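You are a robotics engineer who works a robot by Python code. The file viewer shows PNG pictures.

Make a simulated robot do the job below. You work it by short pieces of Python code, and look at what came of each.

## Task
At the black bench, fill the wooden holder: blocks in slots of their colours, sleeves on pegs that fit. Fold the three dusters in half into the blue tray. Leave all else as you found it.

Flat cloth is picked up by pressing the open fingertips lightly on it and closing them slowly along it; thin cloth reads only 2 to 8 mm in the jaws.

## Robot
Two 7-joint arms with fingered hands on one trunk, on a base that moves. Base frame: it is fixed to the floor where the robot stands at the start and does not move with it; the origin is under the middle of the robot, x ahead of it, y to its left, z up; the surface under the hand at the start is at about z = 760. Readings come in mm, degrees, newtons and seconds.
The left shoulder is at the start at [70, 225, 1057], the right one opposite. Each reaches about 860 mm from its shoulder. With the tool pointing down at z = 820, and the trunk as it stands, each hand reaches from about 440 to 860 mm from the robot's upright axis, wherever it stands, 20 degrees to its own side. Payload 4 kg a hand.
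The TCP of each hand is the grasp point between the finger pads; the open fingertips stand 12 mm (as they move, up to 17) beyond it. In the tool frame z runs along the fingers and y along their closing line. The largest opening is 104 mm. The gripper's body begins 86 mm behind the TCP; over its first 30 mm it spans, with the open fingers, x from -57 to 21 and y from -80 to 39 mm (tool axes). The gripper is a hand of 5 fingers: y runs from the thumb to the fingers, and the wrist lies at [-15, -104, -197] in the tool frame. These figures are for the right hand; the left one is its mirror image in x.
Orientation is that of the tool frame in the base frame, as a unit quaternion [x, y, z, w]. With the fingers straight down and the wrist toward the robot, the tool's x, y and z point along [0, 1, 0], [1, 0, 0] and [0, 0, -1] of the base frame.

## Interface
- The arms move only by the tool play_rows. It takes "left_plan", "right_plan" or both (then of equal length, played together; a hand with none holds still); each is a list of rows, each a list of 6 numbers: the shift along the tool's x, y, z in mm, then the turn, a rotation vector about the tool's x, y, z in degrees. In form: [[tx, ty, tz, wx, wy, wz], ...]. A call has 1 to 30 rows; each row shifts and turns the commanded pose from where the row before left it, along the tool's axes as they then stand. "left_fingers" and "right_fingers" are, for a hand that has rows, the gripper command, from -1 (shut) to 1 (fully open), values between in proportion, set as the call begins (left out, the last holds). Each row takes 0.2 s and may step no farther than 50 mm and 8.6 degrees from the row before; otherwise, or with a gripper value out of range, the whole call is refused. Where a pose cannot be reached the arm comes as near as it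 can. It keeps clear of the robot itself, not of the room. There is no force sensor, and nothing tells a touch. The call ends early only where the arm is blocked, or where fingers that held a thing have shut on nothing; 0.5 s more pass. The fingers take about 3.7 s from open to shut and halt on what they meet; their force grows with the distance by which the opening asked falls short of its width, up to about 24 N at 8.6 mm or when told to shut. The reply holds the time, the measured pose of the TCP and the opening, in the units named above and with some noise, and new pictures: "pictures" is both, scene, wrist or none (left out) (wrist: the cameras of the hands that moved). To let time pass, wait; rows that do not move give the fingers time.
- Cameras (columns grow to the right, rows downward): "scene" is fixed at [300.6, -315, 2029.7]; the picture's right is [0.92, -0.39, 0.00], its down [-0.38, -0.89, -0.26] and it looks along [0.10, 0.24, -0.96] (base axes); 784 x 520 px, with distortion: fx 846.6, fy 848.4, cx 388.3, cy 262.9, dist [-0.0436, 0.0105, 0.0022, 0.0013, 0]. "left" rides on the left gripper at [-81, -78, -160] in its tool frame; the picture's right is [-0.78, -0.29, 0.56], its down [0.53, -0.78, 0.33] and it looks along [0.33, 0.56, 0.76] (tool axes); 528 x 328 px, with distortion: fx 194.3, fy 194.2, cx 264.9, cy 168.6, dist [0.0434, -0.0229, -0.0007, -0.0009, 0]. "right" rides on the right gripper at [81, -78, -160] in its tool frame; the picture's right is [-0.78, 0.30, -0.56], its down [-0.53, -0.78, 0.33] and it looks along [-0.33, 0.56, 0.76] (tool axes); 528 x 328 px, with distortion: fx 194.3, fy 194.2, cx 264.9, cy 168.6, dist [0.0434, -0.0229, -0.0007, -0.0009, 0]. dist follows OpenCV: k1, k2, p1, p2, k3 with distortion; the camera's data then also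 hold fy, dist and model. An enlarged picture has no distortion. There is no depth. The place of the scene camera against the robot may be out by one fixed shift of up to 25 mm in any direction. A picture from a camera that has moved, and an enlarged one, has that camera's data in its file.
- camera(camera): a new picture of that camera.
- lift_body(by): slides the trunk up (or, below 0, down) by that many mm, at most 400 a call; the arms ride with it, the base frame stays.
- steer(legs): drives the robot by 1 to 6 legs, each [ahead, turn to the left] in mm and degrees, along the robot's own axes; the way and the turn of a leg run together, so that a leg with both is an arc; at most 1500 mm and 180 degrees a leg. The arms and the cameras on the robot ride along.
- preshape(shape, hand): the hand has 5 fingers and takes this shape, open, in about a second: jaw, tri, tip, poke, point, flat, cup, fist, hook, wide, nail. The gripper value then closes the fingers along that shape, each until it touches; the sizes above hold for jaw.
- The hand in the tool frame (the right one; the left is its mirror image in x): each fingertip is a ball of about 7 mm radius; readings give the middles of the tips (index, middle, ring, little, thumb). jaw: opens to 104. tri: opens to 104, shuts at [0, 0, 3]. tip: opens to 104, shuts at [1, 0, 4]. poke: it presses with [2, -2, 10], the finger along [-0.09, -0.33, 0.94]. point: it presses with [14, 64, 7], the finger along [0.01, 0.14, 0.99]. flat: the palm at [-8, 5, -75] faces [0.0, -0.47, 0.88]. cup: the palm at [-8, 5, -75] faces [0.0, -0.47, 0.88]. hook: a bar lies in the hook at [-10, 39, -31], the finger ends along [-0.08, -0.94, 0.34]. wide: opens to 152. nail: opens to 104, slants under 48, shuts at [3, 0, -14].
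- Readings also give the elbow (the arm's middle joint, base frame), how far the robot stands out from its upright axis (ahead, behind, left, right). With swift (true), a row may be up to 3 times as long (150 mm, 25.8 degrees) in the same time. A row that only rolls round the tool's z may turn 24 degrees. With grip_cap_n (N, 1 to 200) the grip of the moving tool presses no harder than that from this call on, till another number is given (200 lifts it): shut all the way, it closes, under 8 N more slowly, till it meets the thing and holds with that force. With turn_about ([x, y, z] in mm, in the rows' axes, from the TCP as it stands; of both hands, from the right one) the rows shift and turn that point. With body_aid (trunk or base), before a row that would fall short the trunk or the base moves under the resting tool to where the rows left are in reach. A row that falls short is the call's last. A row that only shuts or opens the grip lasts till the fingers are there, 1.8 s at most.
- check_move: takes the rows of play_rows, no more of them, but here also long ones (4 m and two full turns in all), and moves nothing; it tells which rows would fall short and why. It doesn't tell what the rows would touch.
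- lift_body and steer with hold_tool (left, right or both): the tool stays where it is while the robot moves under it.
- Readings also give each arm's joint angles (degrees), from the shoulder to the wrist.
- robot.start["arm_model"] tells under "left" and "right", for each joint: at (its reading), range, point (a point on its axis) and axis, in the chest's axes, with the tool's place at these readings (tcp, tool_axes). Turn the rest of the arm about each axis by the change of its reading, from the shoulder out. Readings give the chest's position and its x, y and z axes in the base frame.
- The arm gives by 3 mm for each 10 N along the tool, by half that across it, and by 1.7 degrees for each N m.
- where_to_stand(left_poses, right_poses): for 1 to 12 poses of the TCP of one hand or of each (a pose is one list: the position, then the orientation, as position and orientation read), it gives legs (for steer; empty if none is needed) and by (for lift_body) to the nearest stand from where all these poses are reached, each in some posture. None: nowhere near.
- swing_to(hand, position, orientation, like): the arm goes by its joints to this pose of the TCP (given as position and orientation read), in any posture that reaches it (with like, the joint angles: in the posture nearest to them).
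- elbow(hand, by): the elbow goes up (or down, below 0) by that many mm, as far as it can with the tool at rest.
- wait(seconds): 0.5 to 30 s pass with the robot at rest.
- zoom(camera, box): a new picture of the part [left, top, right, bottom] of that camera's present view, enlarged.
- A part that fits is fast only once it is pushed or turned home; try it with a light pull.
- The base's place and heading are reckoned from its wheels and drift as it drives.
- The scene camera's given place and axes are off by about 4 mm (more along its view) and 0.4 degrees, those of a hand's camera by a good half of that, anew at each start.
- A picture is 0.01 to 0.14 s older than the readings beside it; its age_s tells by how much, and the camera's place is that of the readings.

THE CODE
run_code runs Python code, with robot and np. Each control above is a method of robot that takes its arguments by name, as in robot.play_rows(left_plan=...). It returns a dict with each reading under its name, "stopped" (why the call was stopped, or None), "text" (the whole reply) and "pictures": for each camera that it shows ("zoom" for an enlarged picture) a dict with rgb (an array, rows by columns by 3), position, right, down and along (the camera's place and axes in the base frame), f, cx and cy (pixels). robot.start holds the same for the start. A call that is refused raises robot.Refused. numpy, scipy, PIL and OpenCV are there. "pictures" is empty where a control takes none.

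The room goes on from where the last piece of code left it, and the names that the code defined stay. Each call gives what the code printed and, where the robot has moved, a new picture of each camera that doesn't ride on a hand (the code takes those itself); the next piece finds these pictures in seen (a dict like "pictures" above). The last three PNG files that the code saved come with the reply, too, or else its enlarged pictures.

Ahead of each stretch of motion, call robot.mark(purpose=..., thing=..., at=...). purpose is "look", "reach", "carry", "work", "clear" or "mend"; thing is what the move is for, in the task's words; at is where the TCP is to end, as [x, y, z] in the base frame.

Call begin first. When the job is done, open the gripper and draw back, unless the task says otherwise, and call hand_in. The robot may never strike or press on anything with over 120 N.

Request:
begin()

```text
The code runs in /workdir/runs/start0.
time_s: 0.0
left_position: [539.1, 185.9, 953.1]
left_orientation: [0.708, 0.706, -0.001, 0.0]
left_grip_width: 103.7
left_shape: jaw
left_fingertips: [[-6.6, 59.0, 3.1], [10.7, 59.3, 4.5], [27.8, 59.9, 0.2], [42.9, 56.4, -18.5], [0.6, -59.1, 2.3]]
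left_joint angles: [77.3, 45.9, -56.3, 115.2, 58.3, -97.9, 56.9]
left_elbow: [308.0, 450.0, 1015.0]
right_position: [494.6, -219.3, 922.1]
right_orientation: [0.706, 0.708, -0.001, -0.001]
right_grip_width: 103.7
right_shape: jaw
right_fingertips: [[6.0, 58.1, 3.1], [-10.3, 59.3, 3.6], [-27.3, 59.3, -0.8], [-42.4, 56.8, -19.0], [-0.3, -59.4, 2.1]]
right_joint angles: [66.5, 54.5, -49.0, 126.0, 57.5, -97.2, 57.1]
right_elbow: [262.0, -485.0, 988.0]
trunk travel left (down, up): [-552.0, 388.0]
robot x, y, heading: [1.2, 0.7, 0.3]
stands out: [620.0, 270.0, 530.0, 560.0]
chest position: [0.2, 0.0, 1057.0]
chest axes: [[1.0, 0.0, -0.0002], [0.0, 1.0, 0.0], [0.0002, 0.0, 1.0]]
at 0 s; pictures: scene
```

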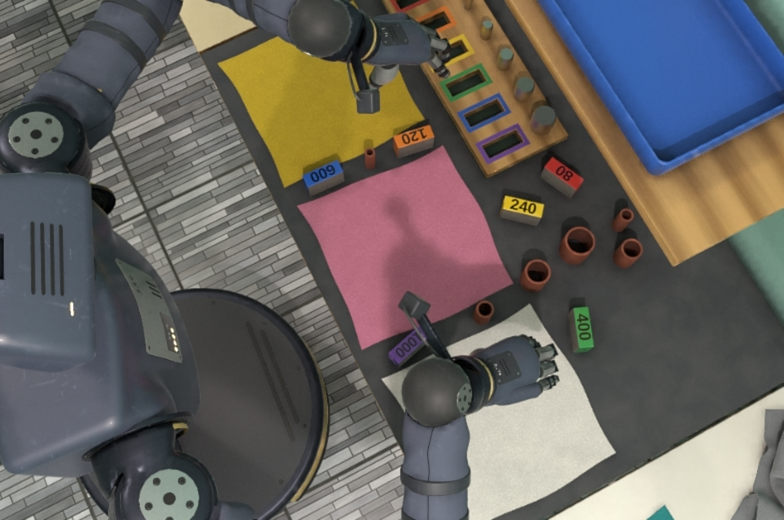

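```python
from PIL import Image
import json
print(robot.start.keys())
print(robot.start['arm_model'])
def save(p,name,s=1):
    im=Image.fromarray(p['rgb'])
    if s!=1: im=im.resize((int(im.width*s),int(im.height*s)),Image.LANCZOS)
    im.save(name)
S0=robot.camera(camera='scene')['pictures']['scene']
print({k:v for k,v in S0.items() if k!='rgb'})
L0=robot.camera(camera='left')['pictures']['left']
R0=robot.camera(camera='right')['pictures']['right']
print({k:v for k,v in L0.items() if k!='rgb'})
print({k:v for k,v in R0.items() if k!='rgb'})
save(S0,'s0.png',2);save(L0,'l0.png',2.5);save(R0,'r0.png',2.5)
```

```text
dict_keys(['stopped', 'text', 'time_s', 'left_position', 'left_orientation', 'left_grip_width', 'left_shape', 'left_fingertips', 'left_joint angles', 'left_elbow', 'right_position', 'right_orientation', 'right_grip_width', 'right_shape', 'right_fingertips', 'right_joint angles', 'right_elbow', 'trunk travel left (down, up)', 'robot x, y, heading', 'stands out', 'chest position', 'chest axes', 'pictures', 'arm_model'])
{'left': {'at': [77.26, 45.9, -56.29, 115.19, 58.29, -97.88, 56.9], 'range': [[-66.0, 170.0], [-23.0, 147.0], [-147.0, 147.0], [2.0, 144.0], [-164.0, 164.0], [-115.0, 115.0], [-172.0, 172.0]], 'point': [[69.8, 155.0, 0.1], [69.8, 225.0, 0.1], [137.0, 296.1, -15.1], [307.9, 450.4, -42.4], [360.9, 376.2, 1.6], [434.4, 201.3, 93.5], [467.5, 201.2, 49.6]], 'axis': [[0.0, -1.0, 0.0], [0.2204, 0.0, 0.9754], [-0.6788, -0.7181, 0.1534], [0.2054, -0.3863, -0.8992], [-0.349, 0.8295, -0.4361], [-0.6698, -0.5463, -0.5029], [-0.6014, 0.0018, 0.799]], 'slides': [False, False, False, False, False, False, False], 'tcp': [538.7, 185.9, -103.7], 'tool_axes': [[0.001, 1.0, -0.0015], [1.0, -0.001, -0.0006], [-0.0006, -0.0015, -1.0]]}, 'right': {'at': [66.48, 54.48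, -49.03, 126.05, 57.51, -97.25, 57.12], 'range': [[-66.0, 170.0], [-23.0, 147.0], [-147.0, 147.0], [2.0, 144.0], [-164.0, 164.0], [-115.0, 115.0], [-172.0, 172.0]], 'point': [[69.8, -155.0, 0.1], [69.8, -225.0, 0.1], [122.6, -305.6, -22.9], [262.1, -484.8, -69.3], [315.5, -410.1, -26.8], [390.1, -234.4, 62.7], [423.1, -234.4, 18.7]], 'axis': [[0.0, -1.0, 0.0], [-0.3989, 0.0, -0.917], [0.5327, -0.8139, -0.2318], [-0.1881, -0.3809, 0.9053], [0.3536, 0.8336, 0.4243], [0.6718, -0.5419, 0.5049], [0.6011, 0.0005, -0.7992]], 'slides': [False, False, False, False, False, False, False], 'tcp': [494.3, -219.3, -134.7], 'tool_axes': [[-0.0012, 1.0, -0.0003], [1.0, 0.0012, -0.0009], [-0.0009, -0.0003, -1.0]]}}
{'position': array([ 300.6, -315. , 2029.7]), 'right': array([ 0.9201, -0.3916,  0.    ]), 'down': array([-0.3776, -0.8873, -0.2647]), 'along': array([ 0.1037,  0.2436, -0.9643]), 'f': 846.6, 'cx': 388.3, 'cy': 262.9, 'fy': 848.4, 'dist': array([-0.0436,  0.0105,  0.0022,  0.0013,  0.    ]), 'model': 'radial', 'age_s': 0.027}
{'position': array([ 461.1,  105.4, 1113. ]), 'right': array([-0.2967, -0.777 , -0.5553]), 'down': array([-0.7775,  0.5342, -0.3319]), 'along': array([ 0.5544,  0.3332, -0.7625]), 'f': 194.3, 'cx': 264.9, 'cy': 168.6, 'fy': 194.2, 'dist': array([ 0.0434, -0.0229, -0.0007, -0.0009,  0.    ]), 'model': 'radial', 'age_s': 0.031}
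{'position': array([ 416.7, -139. , 1081.8]), 'right': array([ 0.2991, -0.7754,  0.5562]), 'down': array([-0.7762, -0.5366, -0.3309]), 'along': array([ 0.555 , -0.3328, -0.7624]), 'f': 194.3, 'cx': 264.9, 'cy': 168.6, 'fy': 194.2, 'dist': array([ 0.0434, -0.0229, -0.0007, -0.0009,  0.    ]), 'model': 'radial', 'age_s': 0.015}
at 0 s; pictures: s0.png, l0.png, r0.png
```

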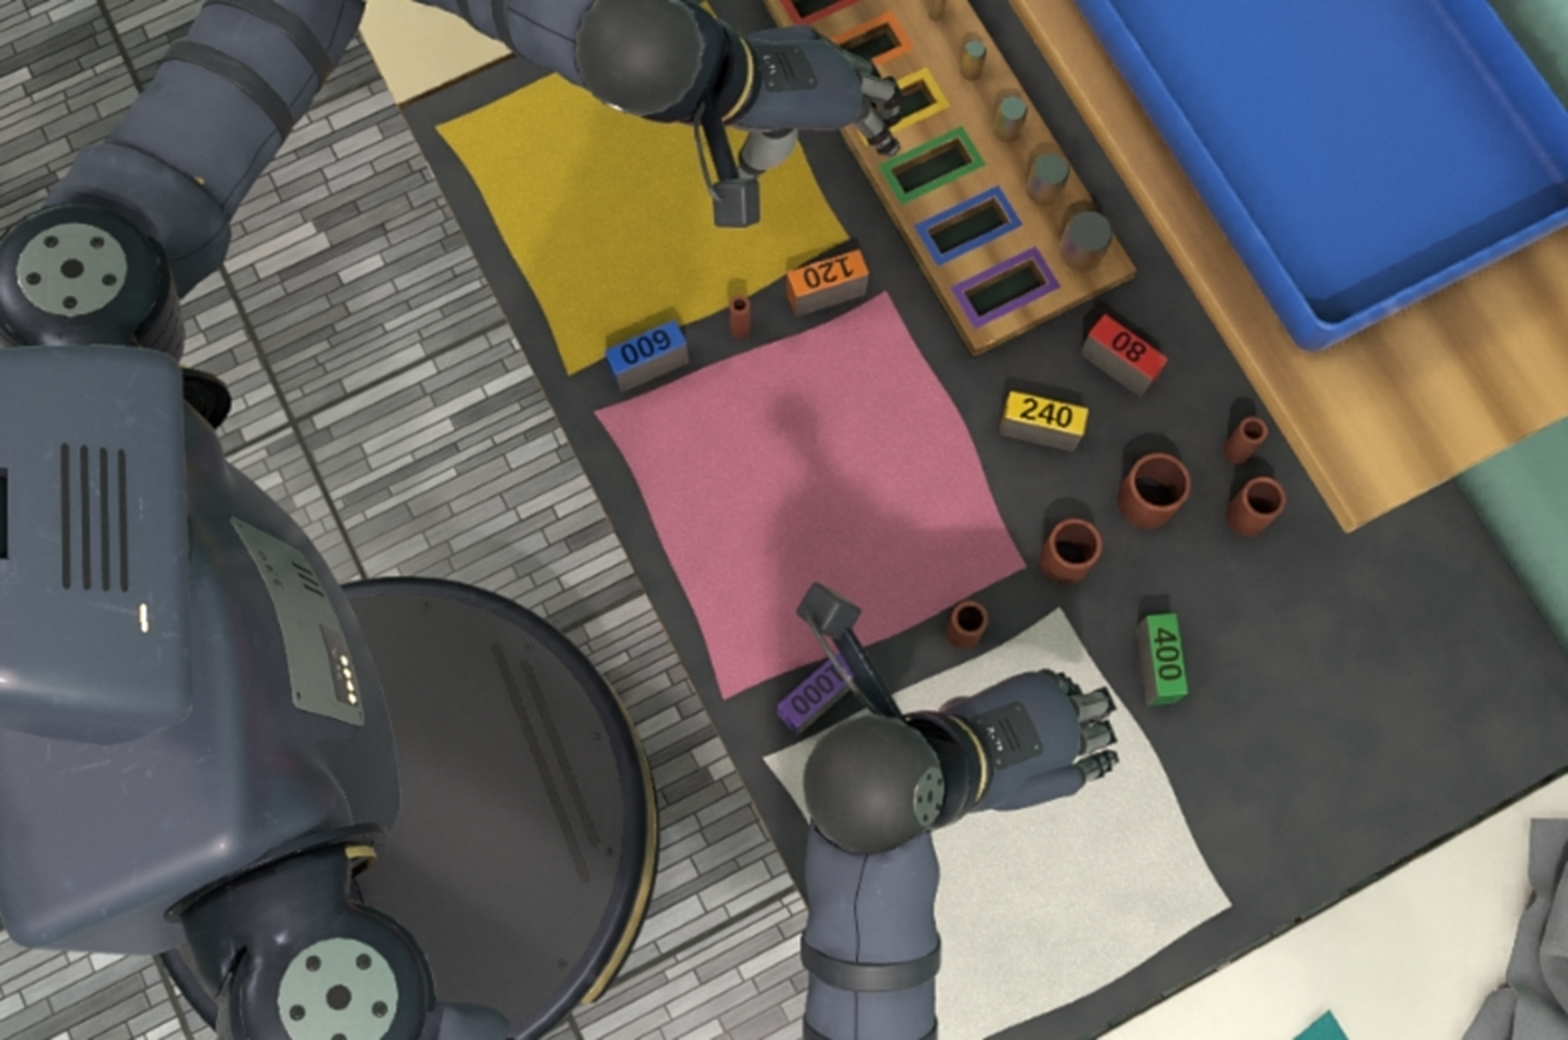

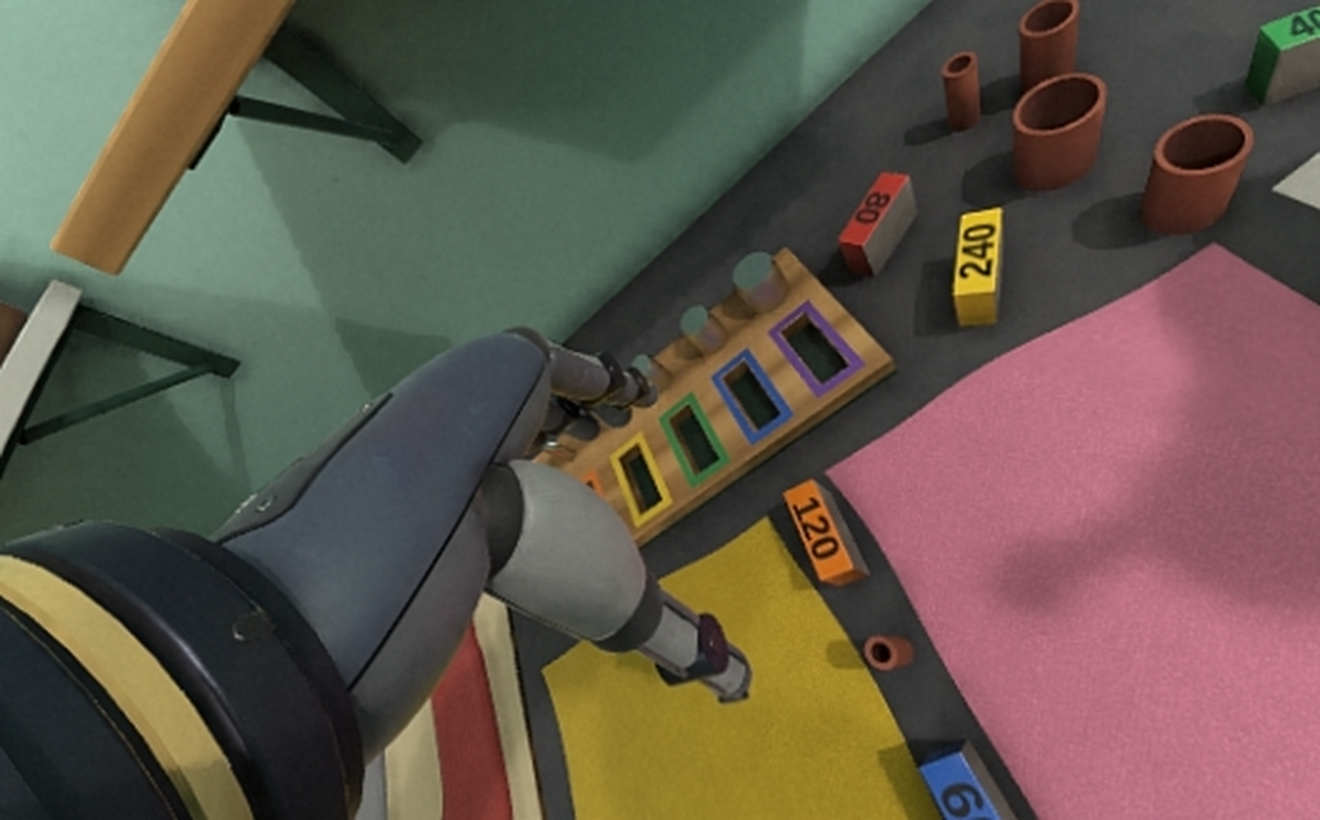

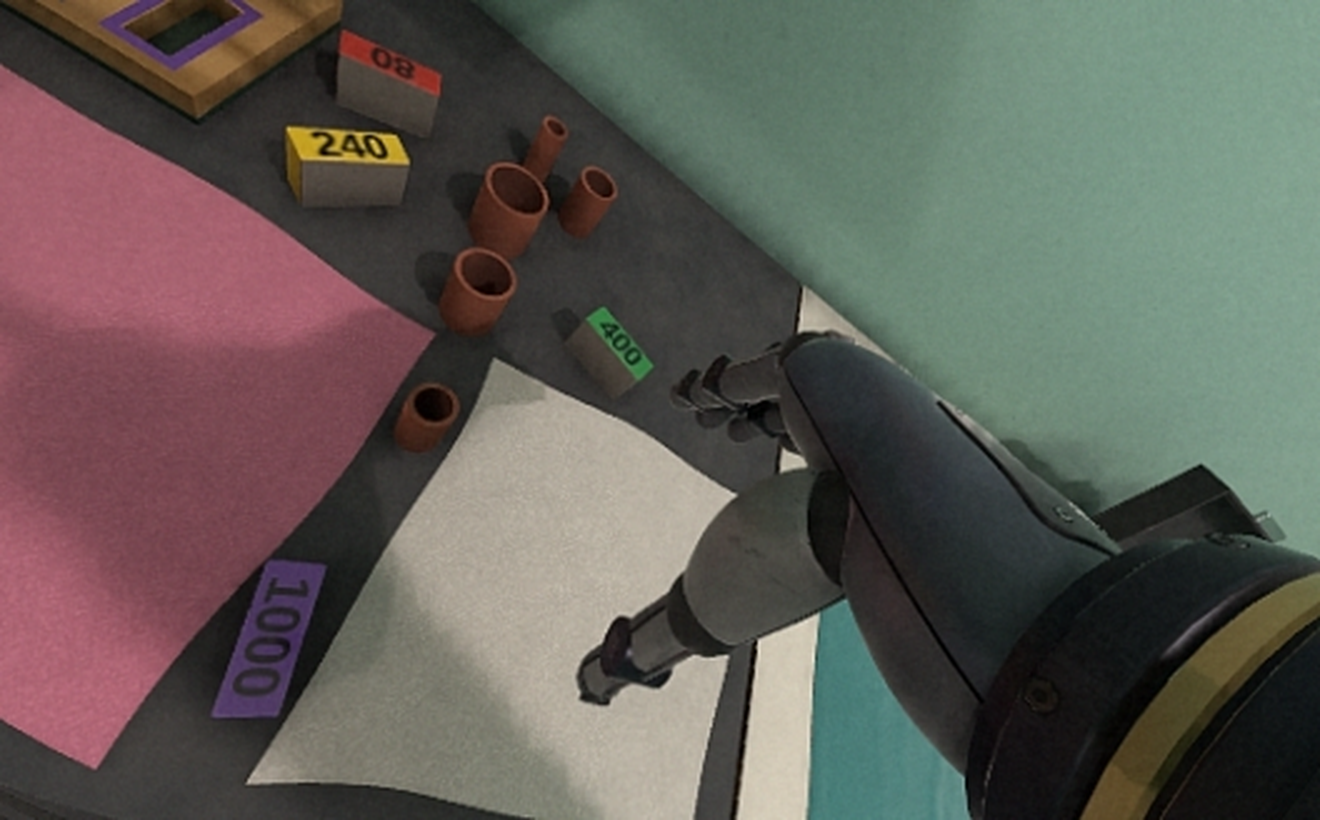

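```python
import cv2
from scipy.spatial.transform import Rotation as Rot
def zoom(cam,box,name=None):
    p=robot.zoom(camera=cam,box=box)['pictures']['zoom']
    if name: save(p,name)
    return p
Z1=zoom('scene',[380,0,600,190],'z1.png')
print({k:v for k,v in Z1.items() if k!='rgb'},Z1['rgb'].shape)
Z2=zoom('scene',[460,140,680,370],'z2.png')
print({k:v for k,v in Z2.items() if k!='rgb'},Z2['rgb'].shape)
Z3=zoom('scene',[270,100,470,220],'z3.png')
print({k:v for k,v in Z3.items() if k!='rgb'},Z3['rgb'].shape)
```

```text
{'position': array([ 300.6, -315. , 2029.7]), 'right': array([ 0.9201, -0.3916,  0.    ]), 'down': array([-0.3776, -0.8873, -0.2647]), 'along': array([ 0.1037,  0.2436, -0.9643]), 'f': 2296.6, 'cx': 114.3, 'cy': 717.9, 'age_s': 0.027} (521, 784, 3)
{'position': array([ 300.6, -315. , 2029.7]), 'right': array([ 0.9201, -0.3916,  0.    ]), 'down': array([-0.3776, -0.8873, -0.2647]), 'along': array([ 0.1037,  0.2436, -0.9643]), 'f': 1910.4, 'cx': -19.9, 'cy': 278.8, 'age_s': 0.027} (521, 784, 3)
{'position': array([ 300.6, -315. , 2029.7]), 'right': array([ 0.9201, -0.3916,  0.    ]), 'down': array([-0.3776, -0.8873, -0.2647]), 'along': array([ 0.1037,  0.2436, -0.9643]), 'f': 3307.7, 'cx': 464.0, 'cy': 662.8, 'age_s': 0.027} (521, 784, 3)
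at 0 s; pictures: z1.png, z2.png, z3.png
```

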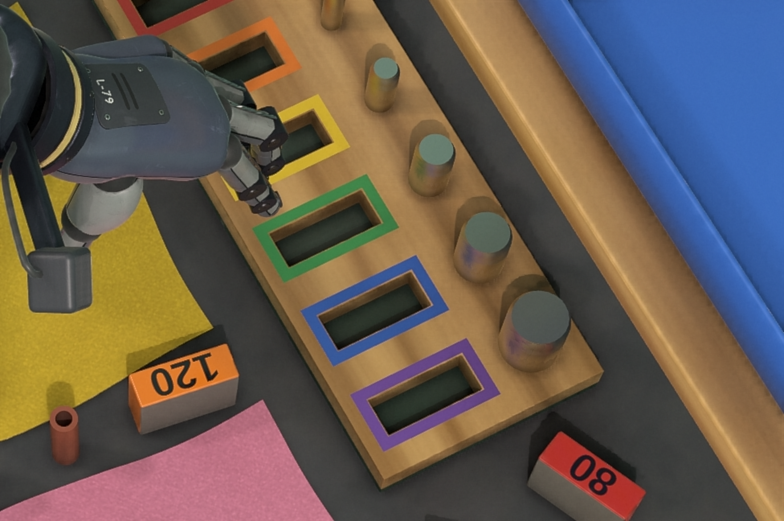

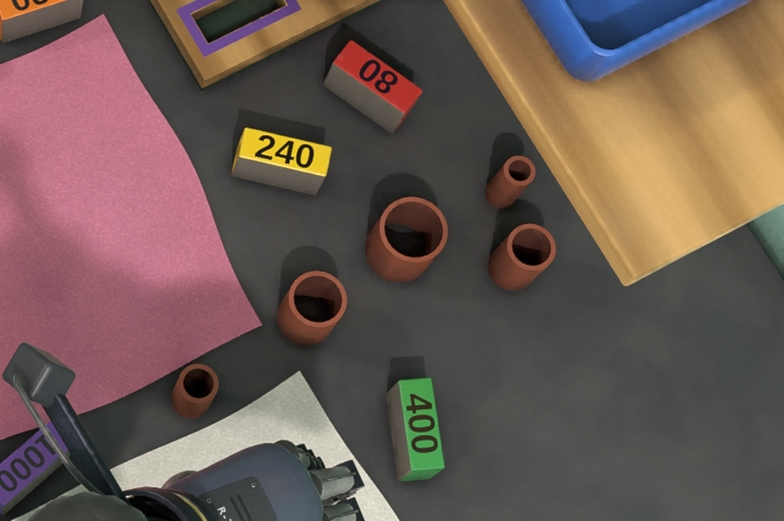

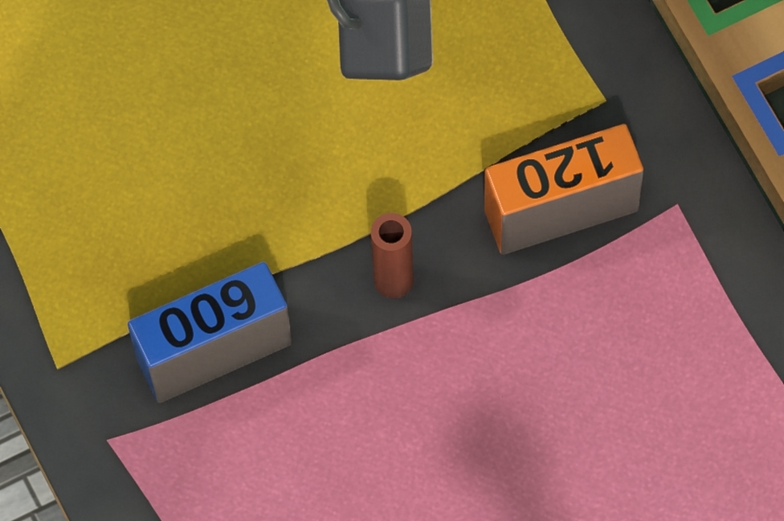

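```python
def ray(p,u,v):
    x=(u-p['cx'])/p['f']; y=(v-p['cy'])/p.get('fy',p['f'])
    if 'dist' in p and p['dist'] is not None:
        K=np.array([[p['f'],0,p['cx']],[0,p['fy'],p['cy']],[0,0,1]])
        x,y=cv2.undistortPoints(np.array([[[u,v]]],float),K,np.array(p['dist'],float))[0,0]
    d=x*np.array(p['right'])+y*np.array(p['down'])+np.array(p['along'])
    return np.array(p['position'],float),d/np.linalg.norm(d)
def onz(p,u,v,z):
    o,d=ray(p,u,v); return o+d*(z-o[2])/d[2]
def proj(p,X):
    X=np.atleast_2d(np.array(X,float))-np.array(p['position'])
    c=np.stack([X@p['right'],X@p['down'],X@p['along']],1)
    x=c[:,0]/c[:,2];y=c[:,1]/c[:,2]
    if 'dist' in p and p['dist'] is not None:
        k1,k2,p1,p2,k3=p['dist'];r2=x*x+y*y;f=1+k1*r2+k2*r2**2+k3*r2**3
        x,y=x*f+2*p1*x*y+p2*(r2+2*x*x),y*f+p1*(r2+2*y*y)+2*p2*x*y
    return np.stack([p['f']*x+p['cx'],p.get('fy',p['f'])*y+p['cy']],1)
def tri(obs):
    A=np.zeros((3,3));b=np.zeros(3);rs=[]
    for p,u,v in obs:
        o,d=ray(p,u,v);M=np.eye(3)-np.outer(d,d);A+=M;b+=M@o;rs.append((o,M))
    X=np.linalg.solve(A,b)
    return X,[round(float(np.linalg.norm(M@(X-o))),1) for o,M in rs]
np.set_printoptions(precision=1,suppress=True,linewidth=160)
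LA=zoom('left',[230,70,390,220],'z1.png')
LB=zoom('left',[330,0,528,135],'z2.png')
RA=zoom('right',[100,0,280,130],'z3.png')
for p in (LA,LB,RA): print(p['f'],p['cx'],p['cy'],p['rgb'].shape,p['along'])
```

```text
428.9 165.9 215.2 (328, 528, 3) [ 0.6  0.3 -0.8]
420.1 -118.1 399.4 (328, 528, 3) [ 0.6  0.3 -0.8]
499.3 452.2 425.2 (328, 528, 3) [ 0.6 -0.3 -0.8]
at 0 s; pictures: z1.png, z2.png, z3.png
```

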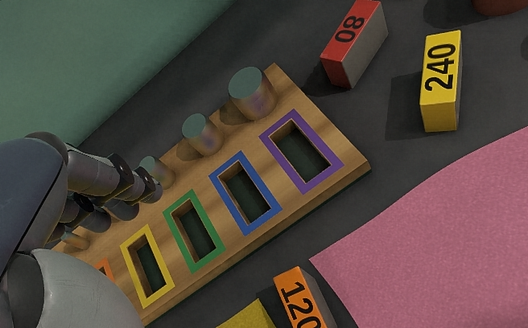

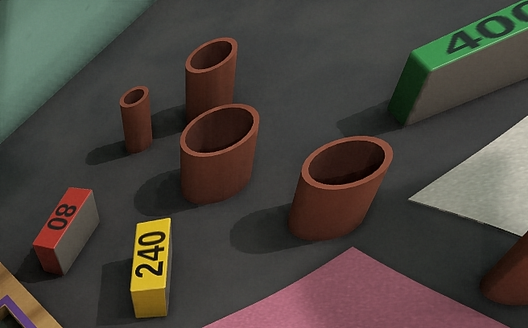

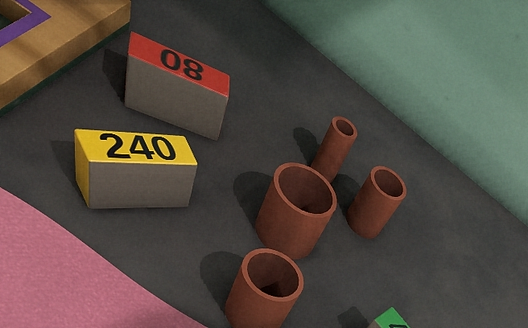

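```python
C=[((245,127),(75,128),(420,105)),((332,147),(184,136),(426,35)),((326,176),(197,165),(461,30)),((238,156),(88,161),(458,103))]
for s,r,l in C:
    X,e=tri([(RA,*r),(LA,*l)]);print(X,e,onz(Z2,*s,X[2])-X)
for s,r,l in [((519,170),(344,128),(135,97)),((531,247),(388,184),(212,55)),((414,227),(305,191),(220,130)),((318,297),(272,275),(347,162))]:
    X,e=tri([(RA,*r),(LB,*l)]);print(X,e,onz(Z2,*s,X[2])-X)
# pink corners
for s,r,l in [((1026/2,568/2),(435/2.5,336/2.5),(1214/2.5,242/2.5))]:
    X,e=tri([(R0,*r),(L0,*l)]);print(X,e,onz(S0,*s,X[2])-X)
```

```text
[640.6  23.5 802. ] [0.6, 0.6] [ 0.1 -0.3  0. ]
[688.3 -12.  802. ] [0.0, 0.0] [ 0.6 -1.  -0. ]
[674.7 -29.1 801.7] [0.3, 0.3] [ 1.5 -1.  -0. ]
[625.7   6.2 802.7] [0.9, 0.9] [ 1.5 -0.3  0. ]
[791.3 -77.9 811. ] [0.8, 0.8] [ 3.2 -1.3 -0. ]
[ 774.6 -128.4  810.6] [0.5, 0.5] [ 2.7 -1.9  0. ]
[708.2 -87.2 810.9] [0.2, 0.2] [ 3.6 -0.3 -0. ]
[ 630.  -105.   811.1] [0.0, 0.0] [ 1.9 -0.9 -0. ]
[601.8 -99.  759.6] [0.3, 0.3] [-0.5 -1.6  0. ]
at 0 s; pictures: none, as the robot has not moved
```

```python
LS=zoom('left',[0,0,190,190],'z1.png')
SS=zoom('scene',[490,0,784,280],'z2.png')
LT=zoom('left',[0,60,120,200],'z3.png')
for z in (1000,1050,1100,1150,1200):
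    print(z,onz(S0,675,265,z),onz(S0,507,0,z),onz(S0,784,209,z))
for uv in [(50,247),(118,274),(180,0),(295,0),(232,98),(418,145),(270,30)]:
    o,d=ray(L0,uv[0]/2.5,uv[1]/2.5);print(uv,np.round(d*100))
for uv in [(565,340),(930,0)]: print(onz(L0,uv[0]/2.5,uv[1]/2.5,760))
for uv in [(470,0),(803,285)]: print(onz(R0,uv[0]/2.5,uv[1]/2.5,760))
```

```text
1000 [ 744.1 -199.2 1000. ] [ 710.7  228.3 1000. ] [ 911.  -188.4 1000. ]
1050 [ 722.5 -204.8 1050. ] [ 690.8  202.  1050. ] [ 881.4 -194.6 1050. ]
1100 [ 701.  -210.4 1100. ] [ 670.9  175.6 1100. ] [ 851.7 -200.7 1100. ]
1150 [ 679.5 -216.  1150. ] [ 650.9  149.2 1150. ] [ 822.1 -206.9 1150. ]
1200 [ 657.9 -221.7 1200. ] [ 631.   122.8 1200. ] [ 792.4 -213.  1200. ]
(50, 247) [73. 68.  3.]
(118, 274) [73. 68. -4.]
(180, 0) [92. 39.  4.]
(295, 0) [95. 30. -5.]
(232, 98) [89. 45. -4.]
(418, 145) [ 91.  34. -24.]
(270, 30) [94. 35. -4.]
[901.4 341.5 760. ]
[ 937.9 -139.2  760. ]
[924.1  56.1 760. ]
[ 958.3 -395.5  760. ]
at 0 s; pictures: z1.png, z2.png, z3.png
```

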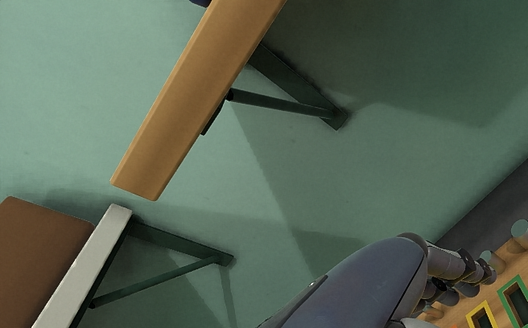

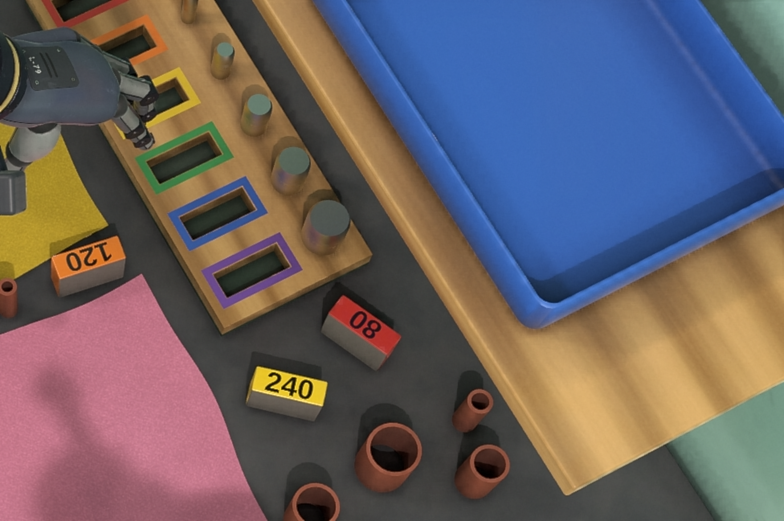

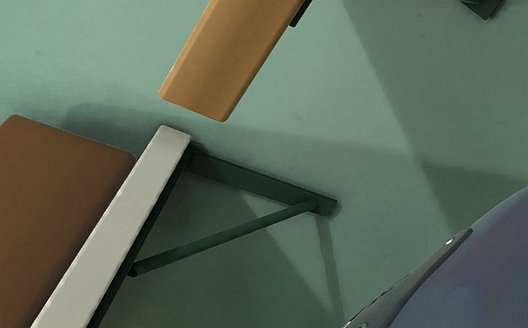

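```python
def zat(cam,X,half=None,name=None,ref=None):
    ref=ref or {'scene':S0,'left':L0,'right':R0}[cam]
    u,v=proj(ref,X)[0];H,W=ref['rgb'].shape[:2]
    hw=half or W/12; hh=hw*H/W
    u=min(max(u,hw),W-hw);v=min(max(v,hh),H-hh)
    return zoom(cam,[int(round(u-hw)),int(round(v-hh)),int(round(u+hw)),int(round(v+hh))],name)
def grid(p,name,s=2,step=50,pts=None,lines=None):
    im=cv2.resize(p['rgb'],None,fx=s,fy=s,interpolation=cv2.INTER_CUBIC).copy()
    H,W=p['rgb'].shape[:2]
    f=lambda q:(int(round(((q[0]+.5)*s-.5)*16)),int(round(((q[1]+.5)*s-.5)*16)))
    if pts is not None:
        for q in proj(p,pts):
            if np.all(np.abs(q)<3000): cv2.circle(im,f(q),32,(255,255,255),-1,cv2.LINE_AA,4)
    for ln in lines or []:
        q=proj(p,ln)
        for a,b in zip(q[:-1],q[1:]):
            if np.all(np.abs(a)<5000) and np.all(np.abs(b)<5000): cv2.line(im,f(a),f(b),(0,255,255),1,cv2.LINE_AA,4)
    Image.fromarray(im).save(name)
H1=zoom('scene',[440,85,572,180]); grid(H1,'z1.png')
H2=zoom('scene',[390,0,540,100]); grid(H2,'z2.png')
H3=zoom('left',[270,95,365,180]); grid(H3,'z3.png',3)
```

```text
at 0 s; pictures: z1.png, z2.png, z3.png
```

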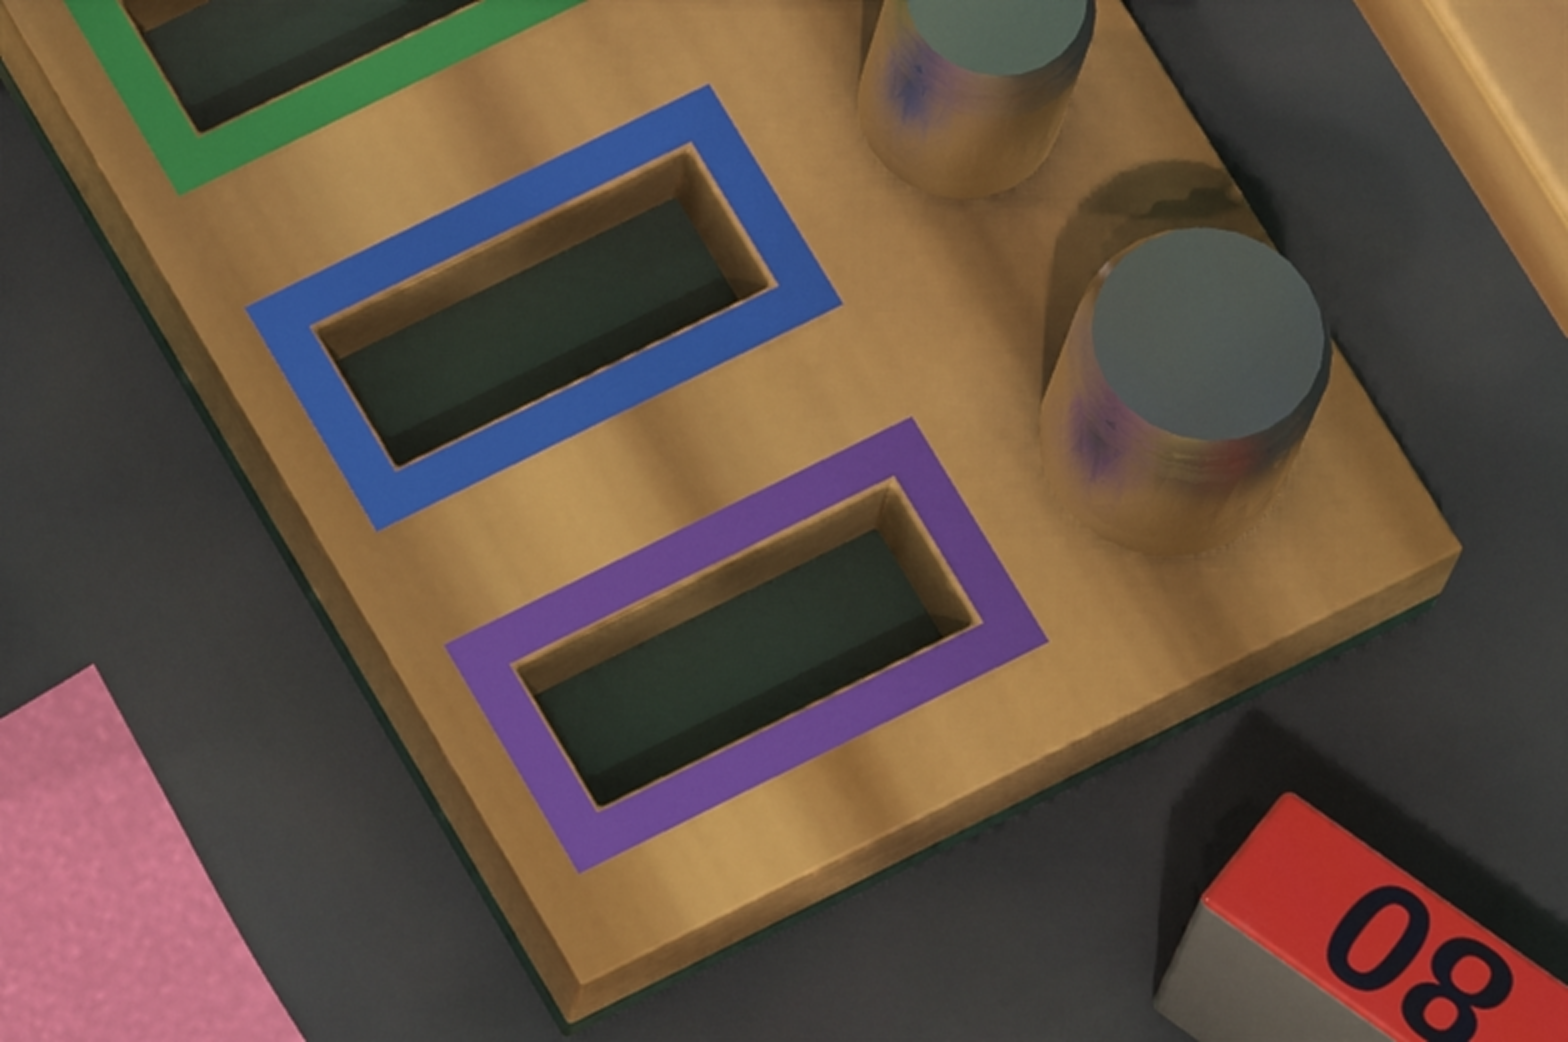

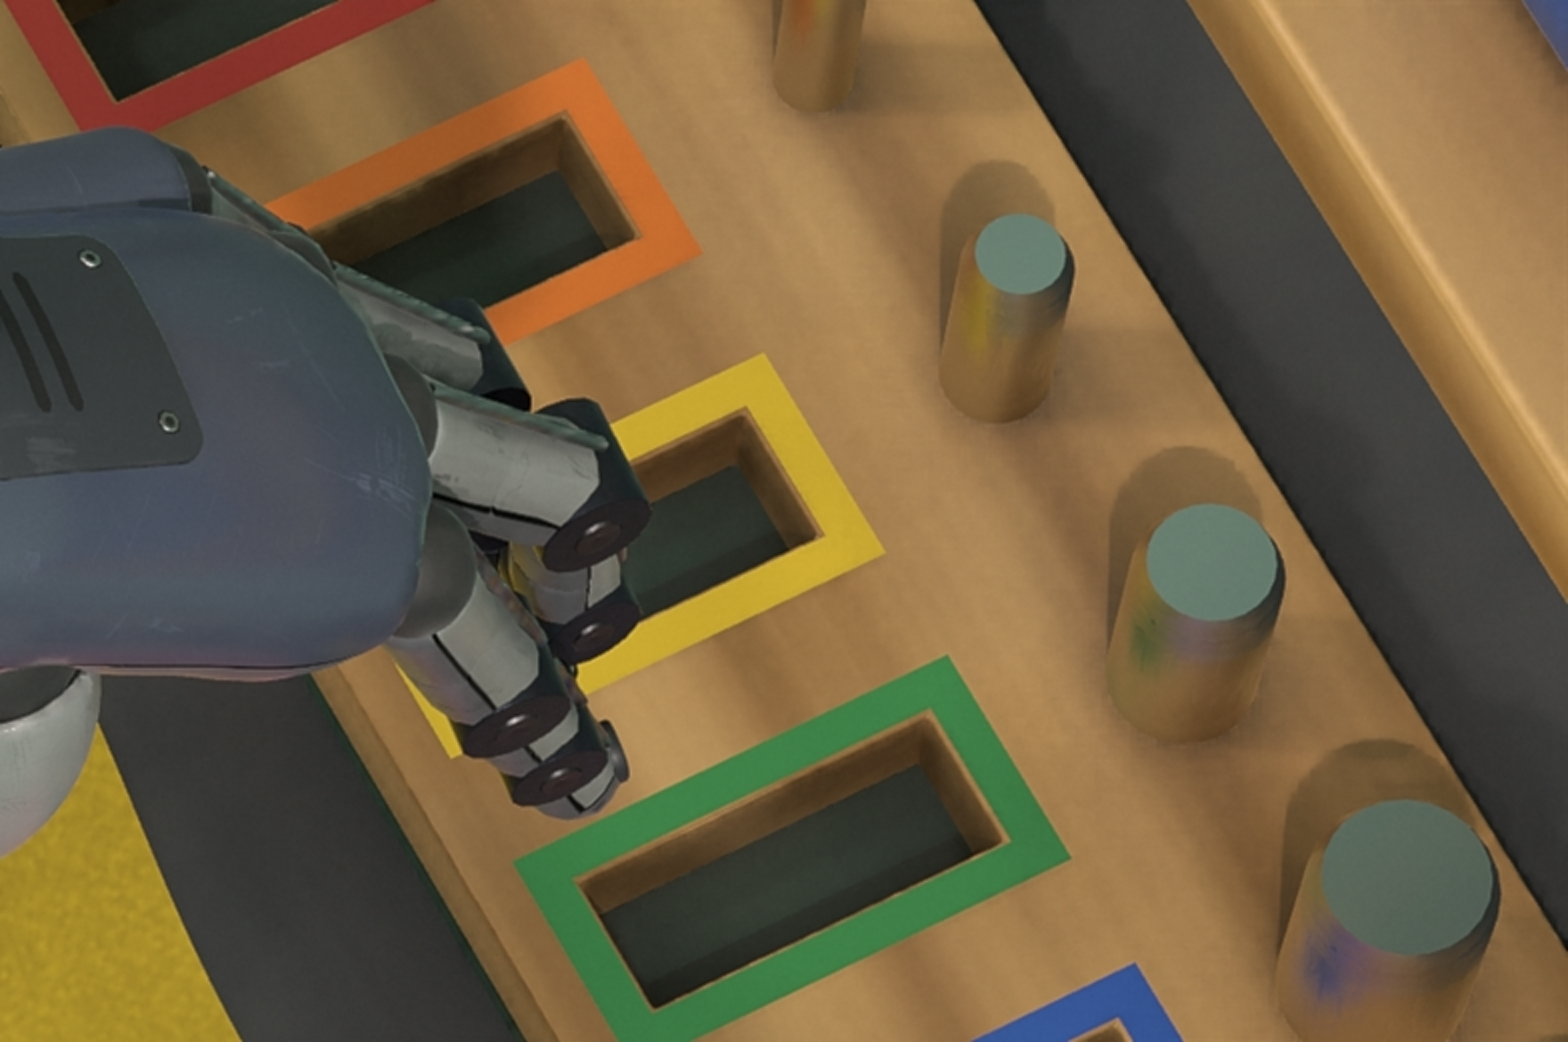

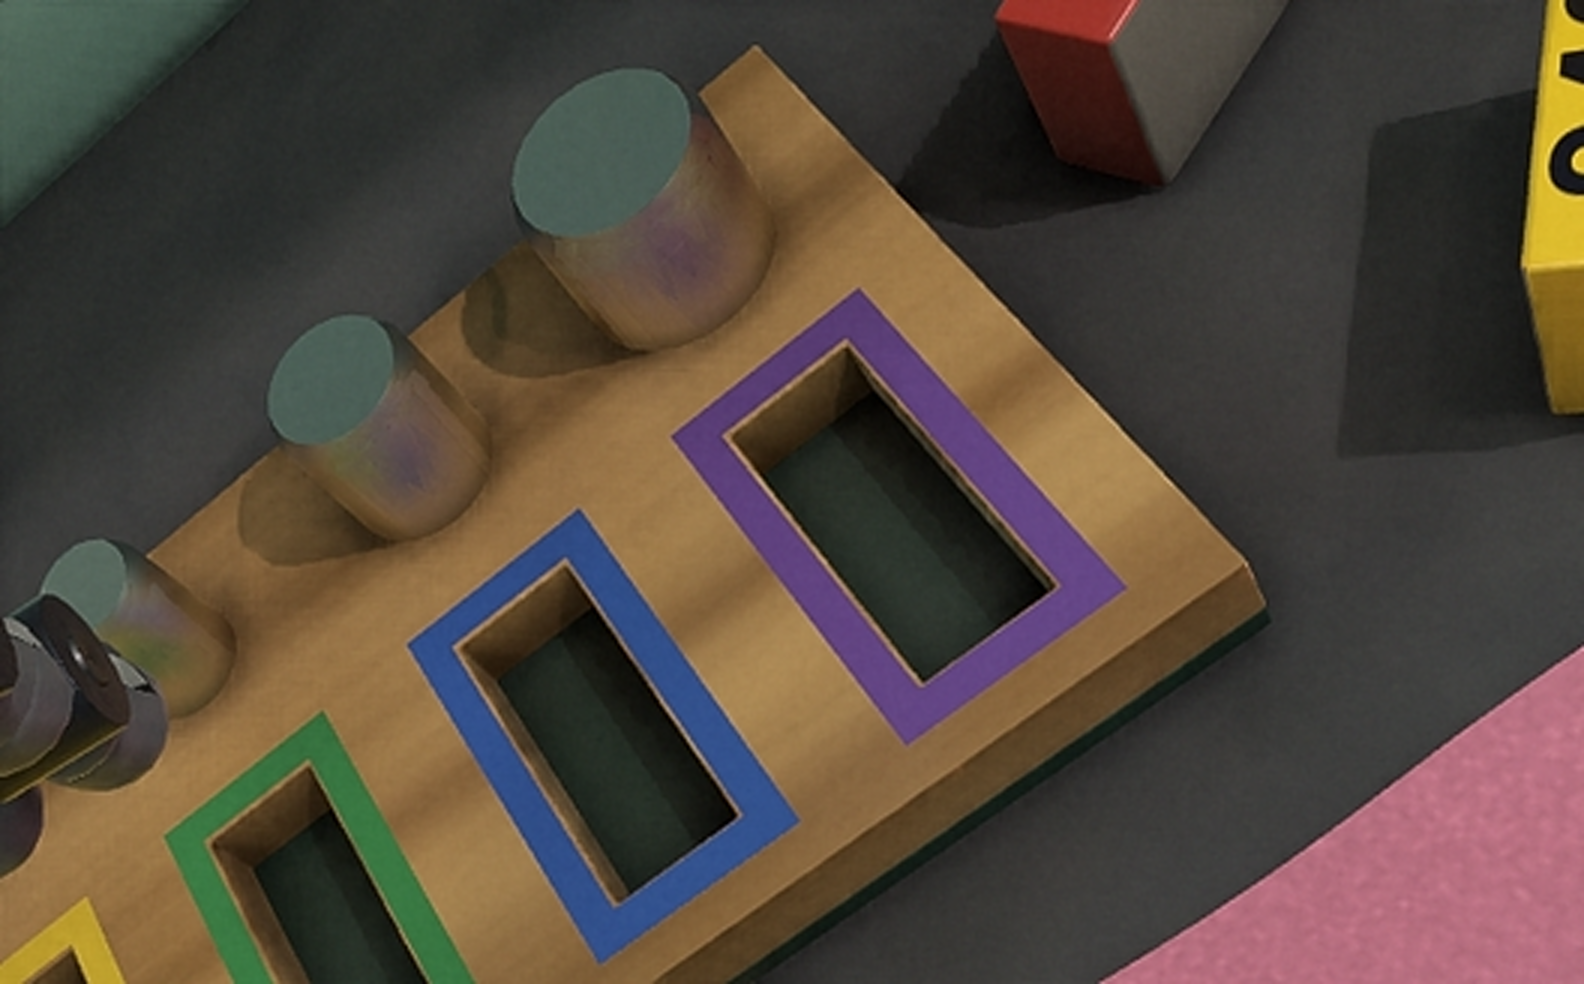

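```python
R1=zoom('right',[10,0,190,100]); grid(R1,'z1.png',3)
B1=zoom('scene',[490,150,660,280]); grid(B1,'z2.png')
B2=zoom('scene',[460,240,630,360]); grid(B2,'z3.png')
```

```text
at 0 s; pictures: z1.png, z2.png, z3.png
```

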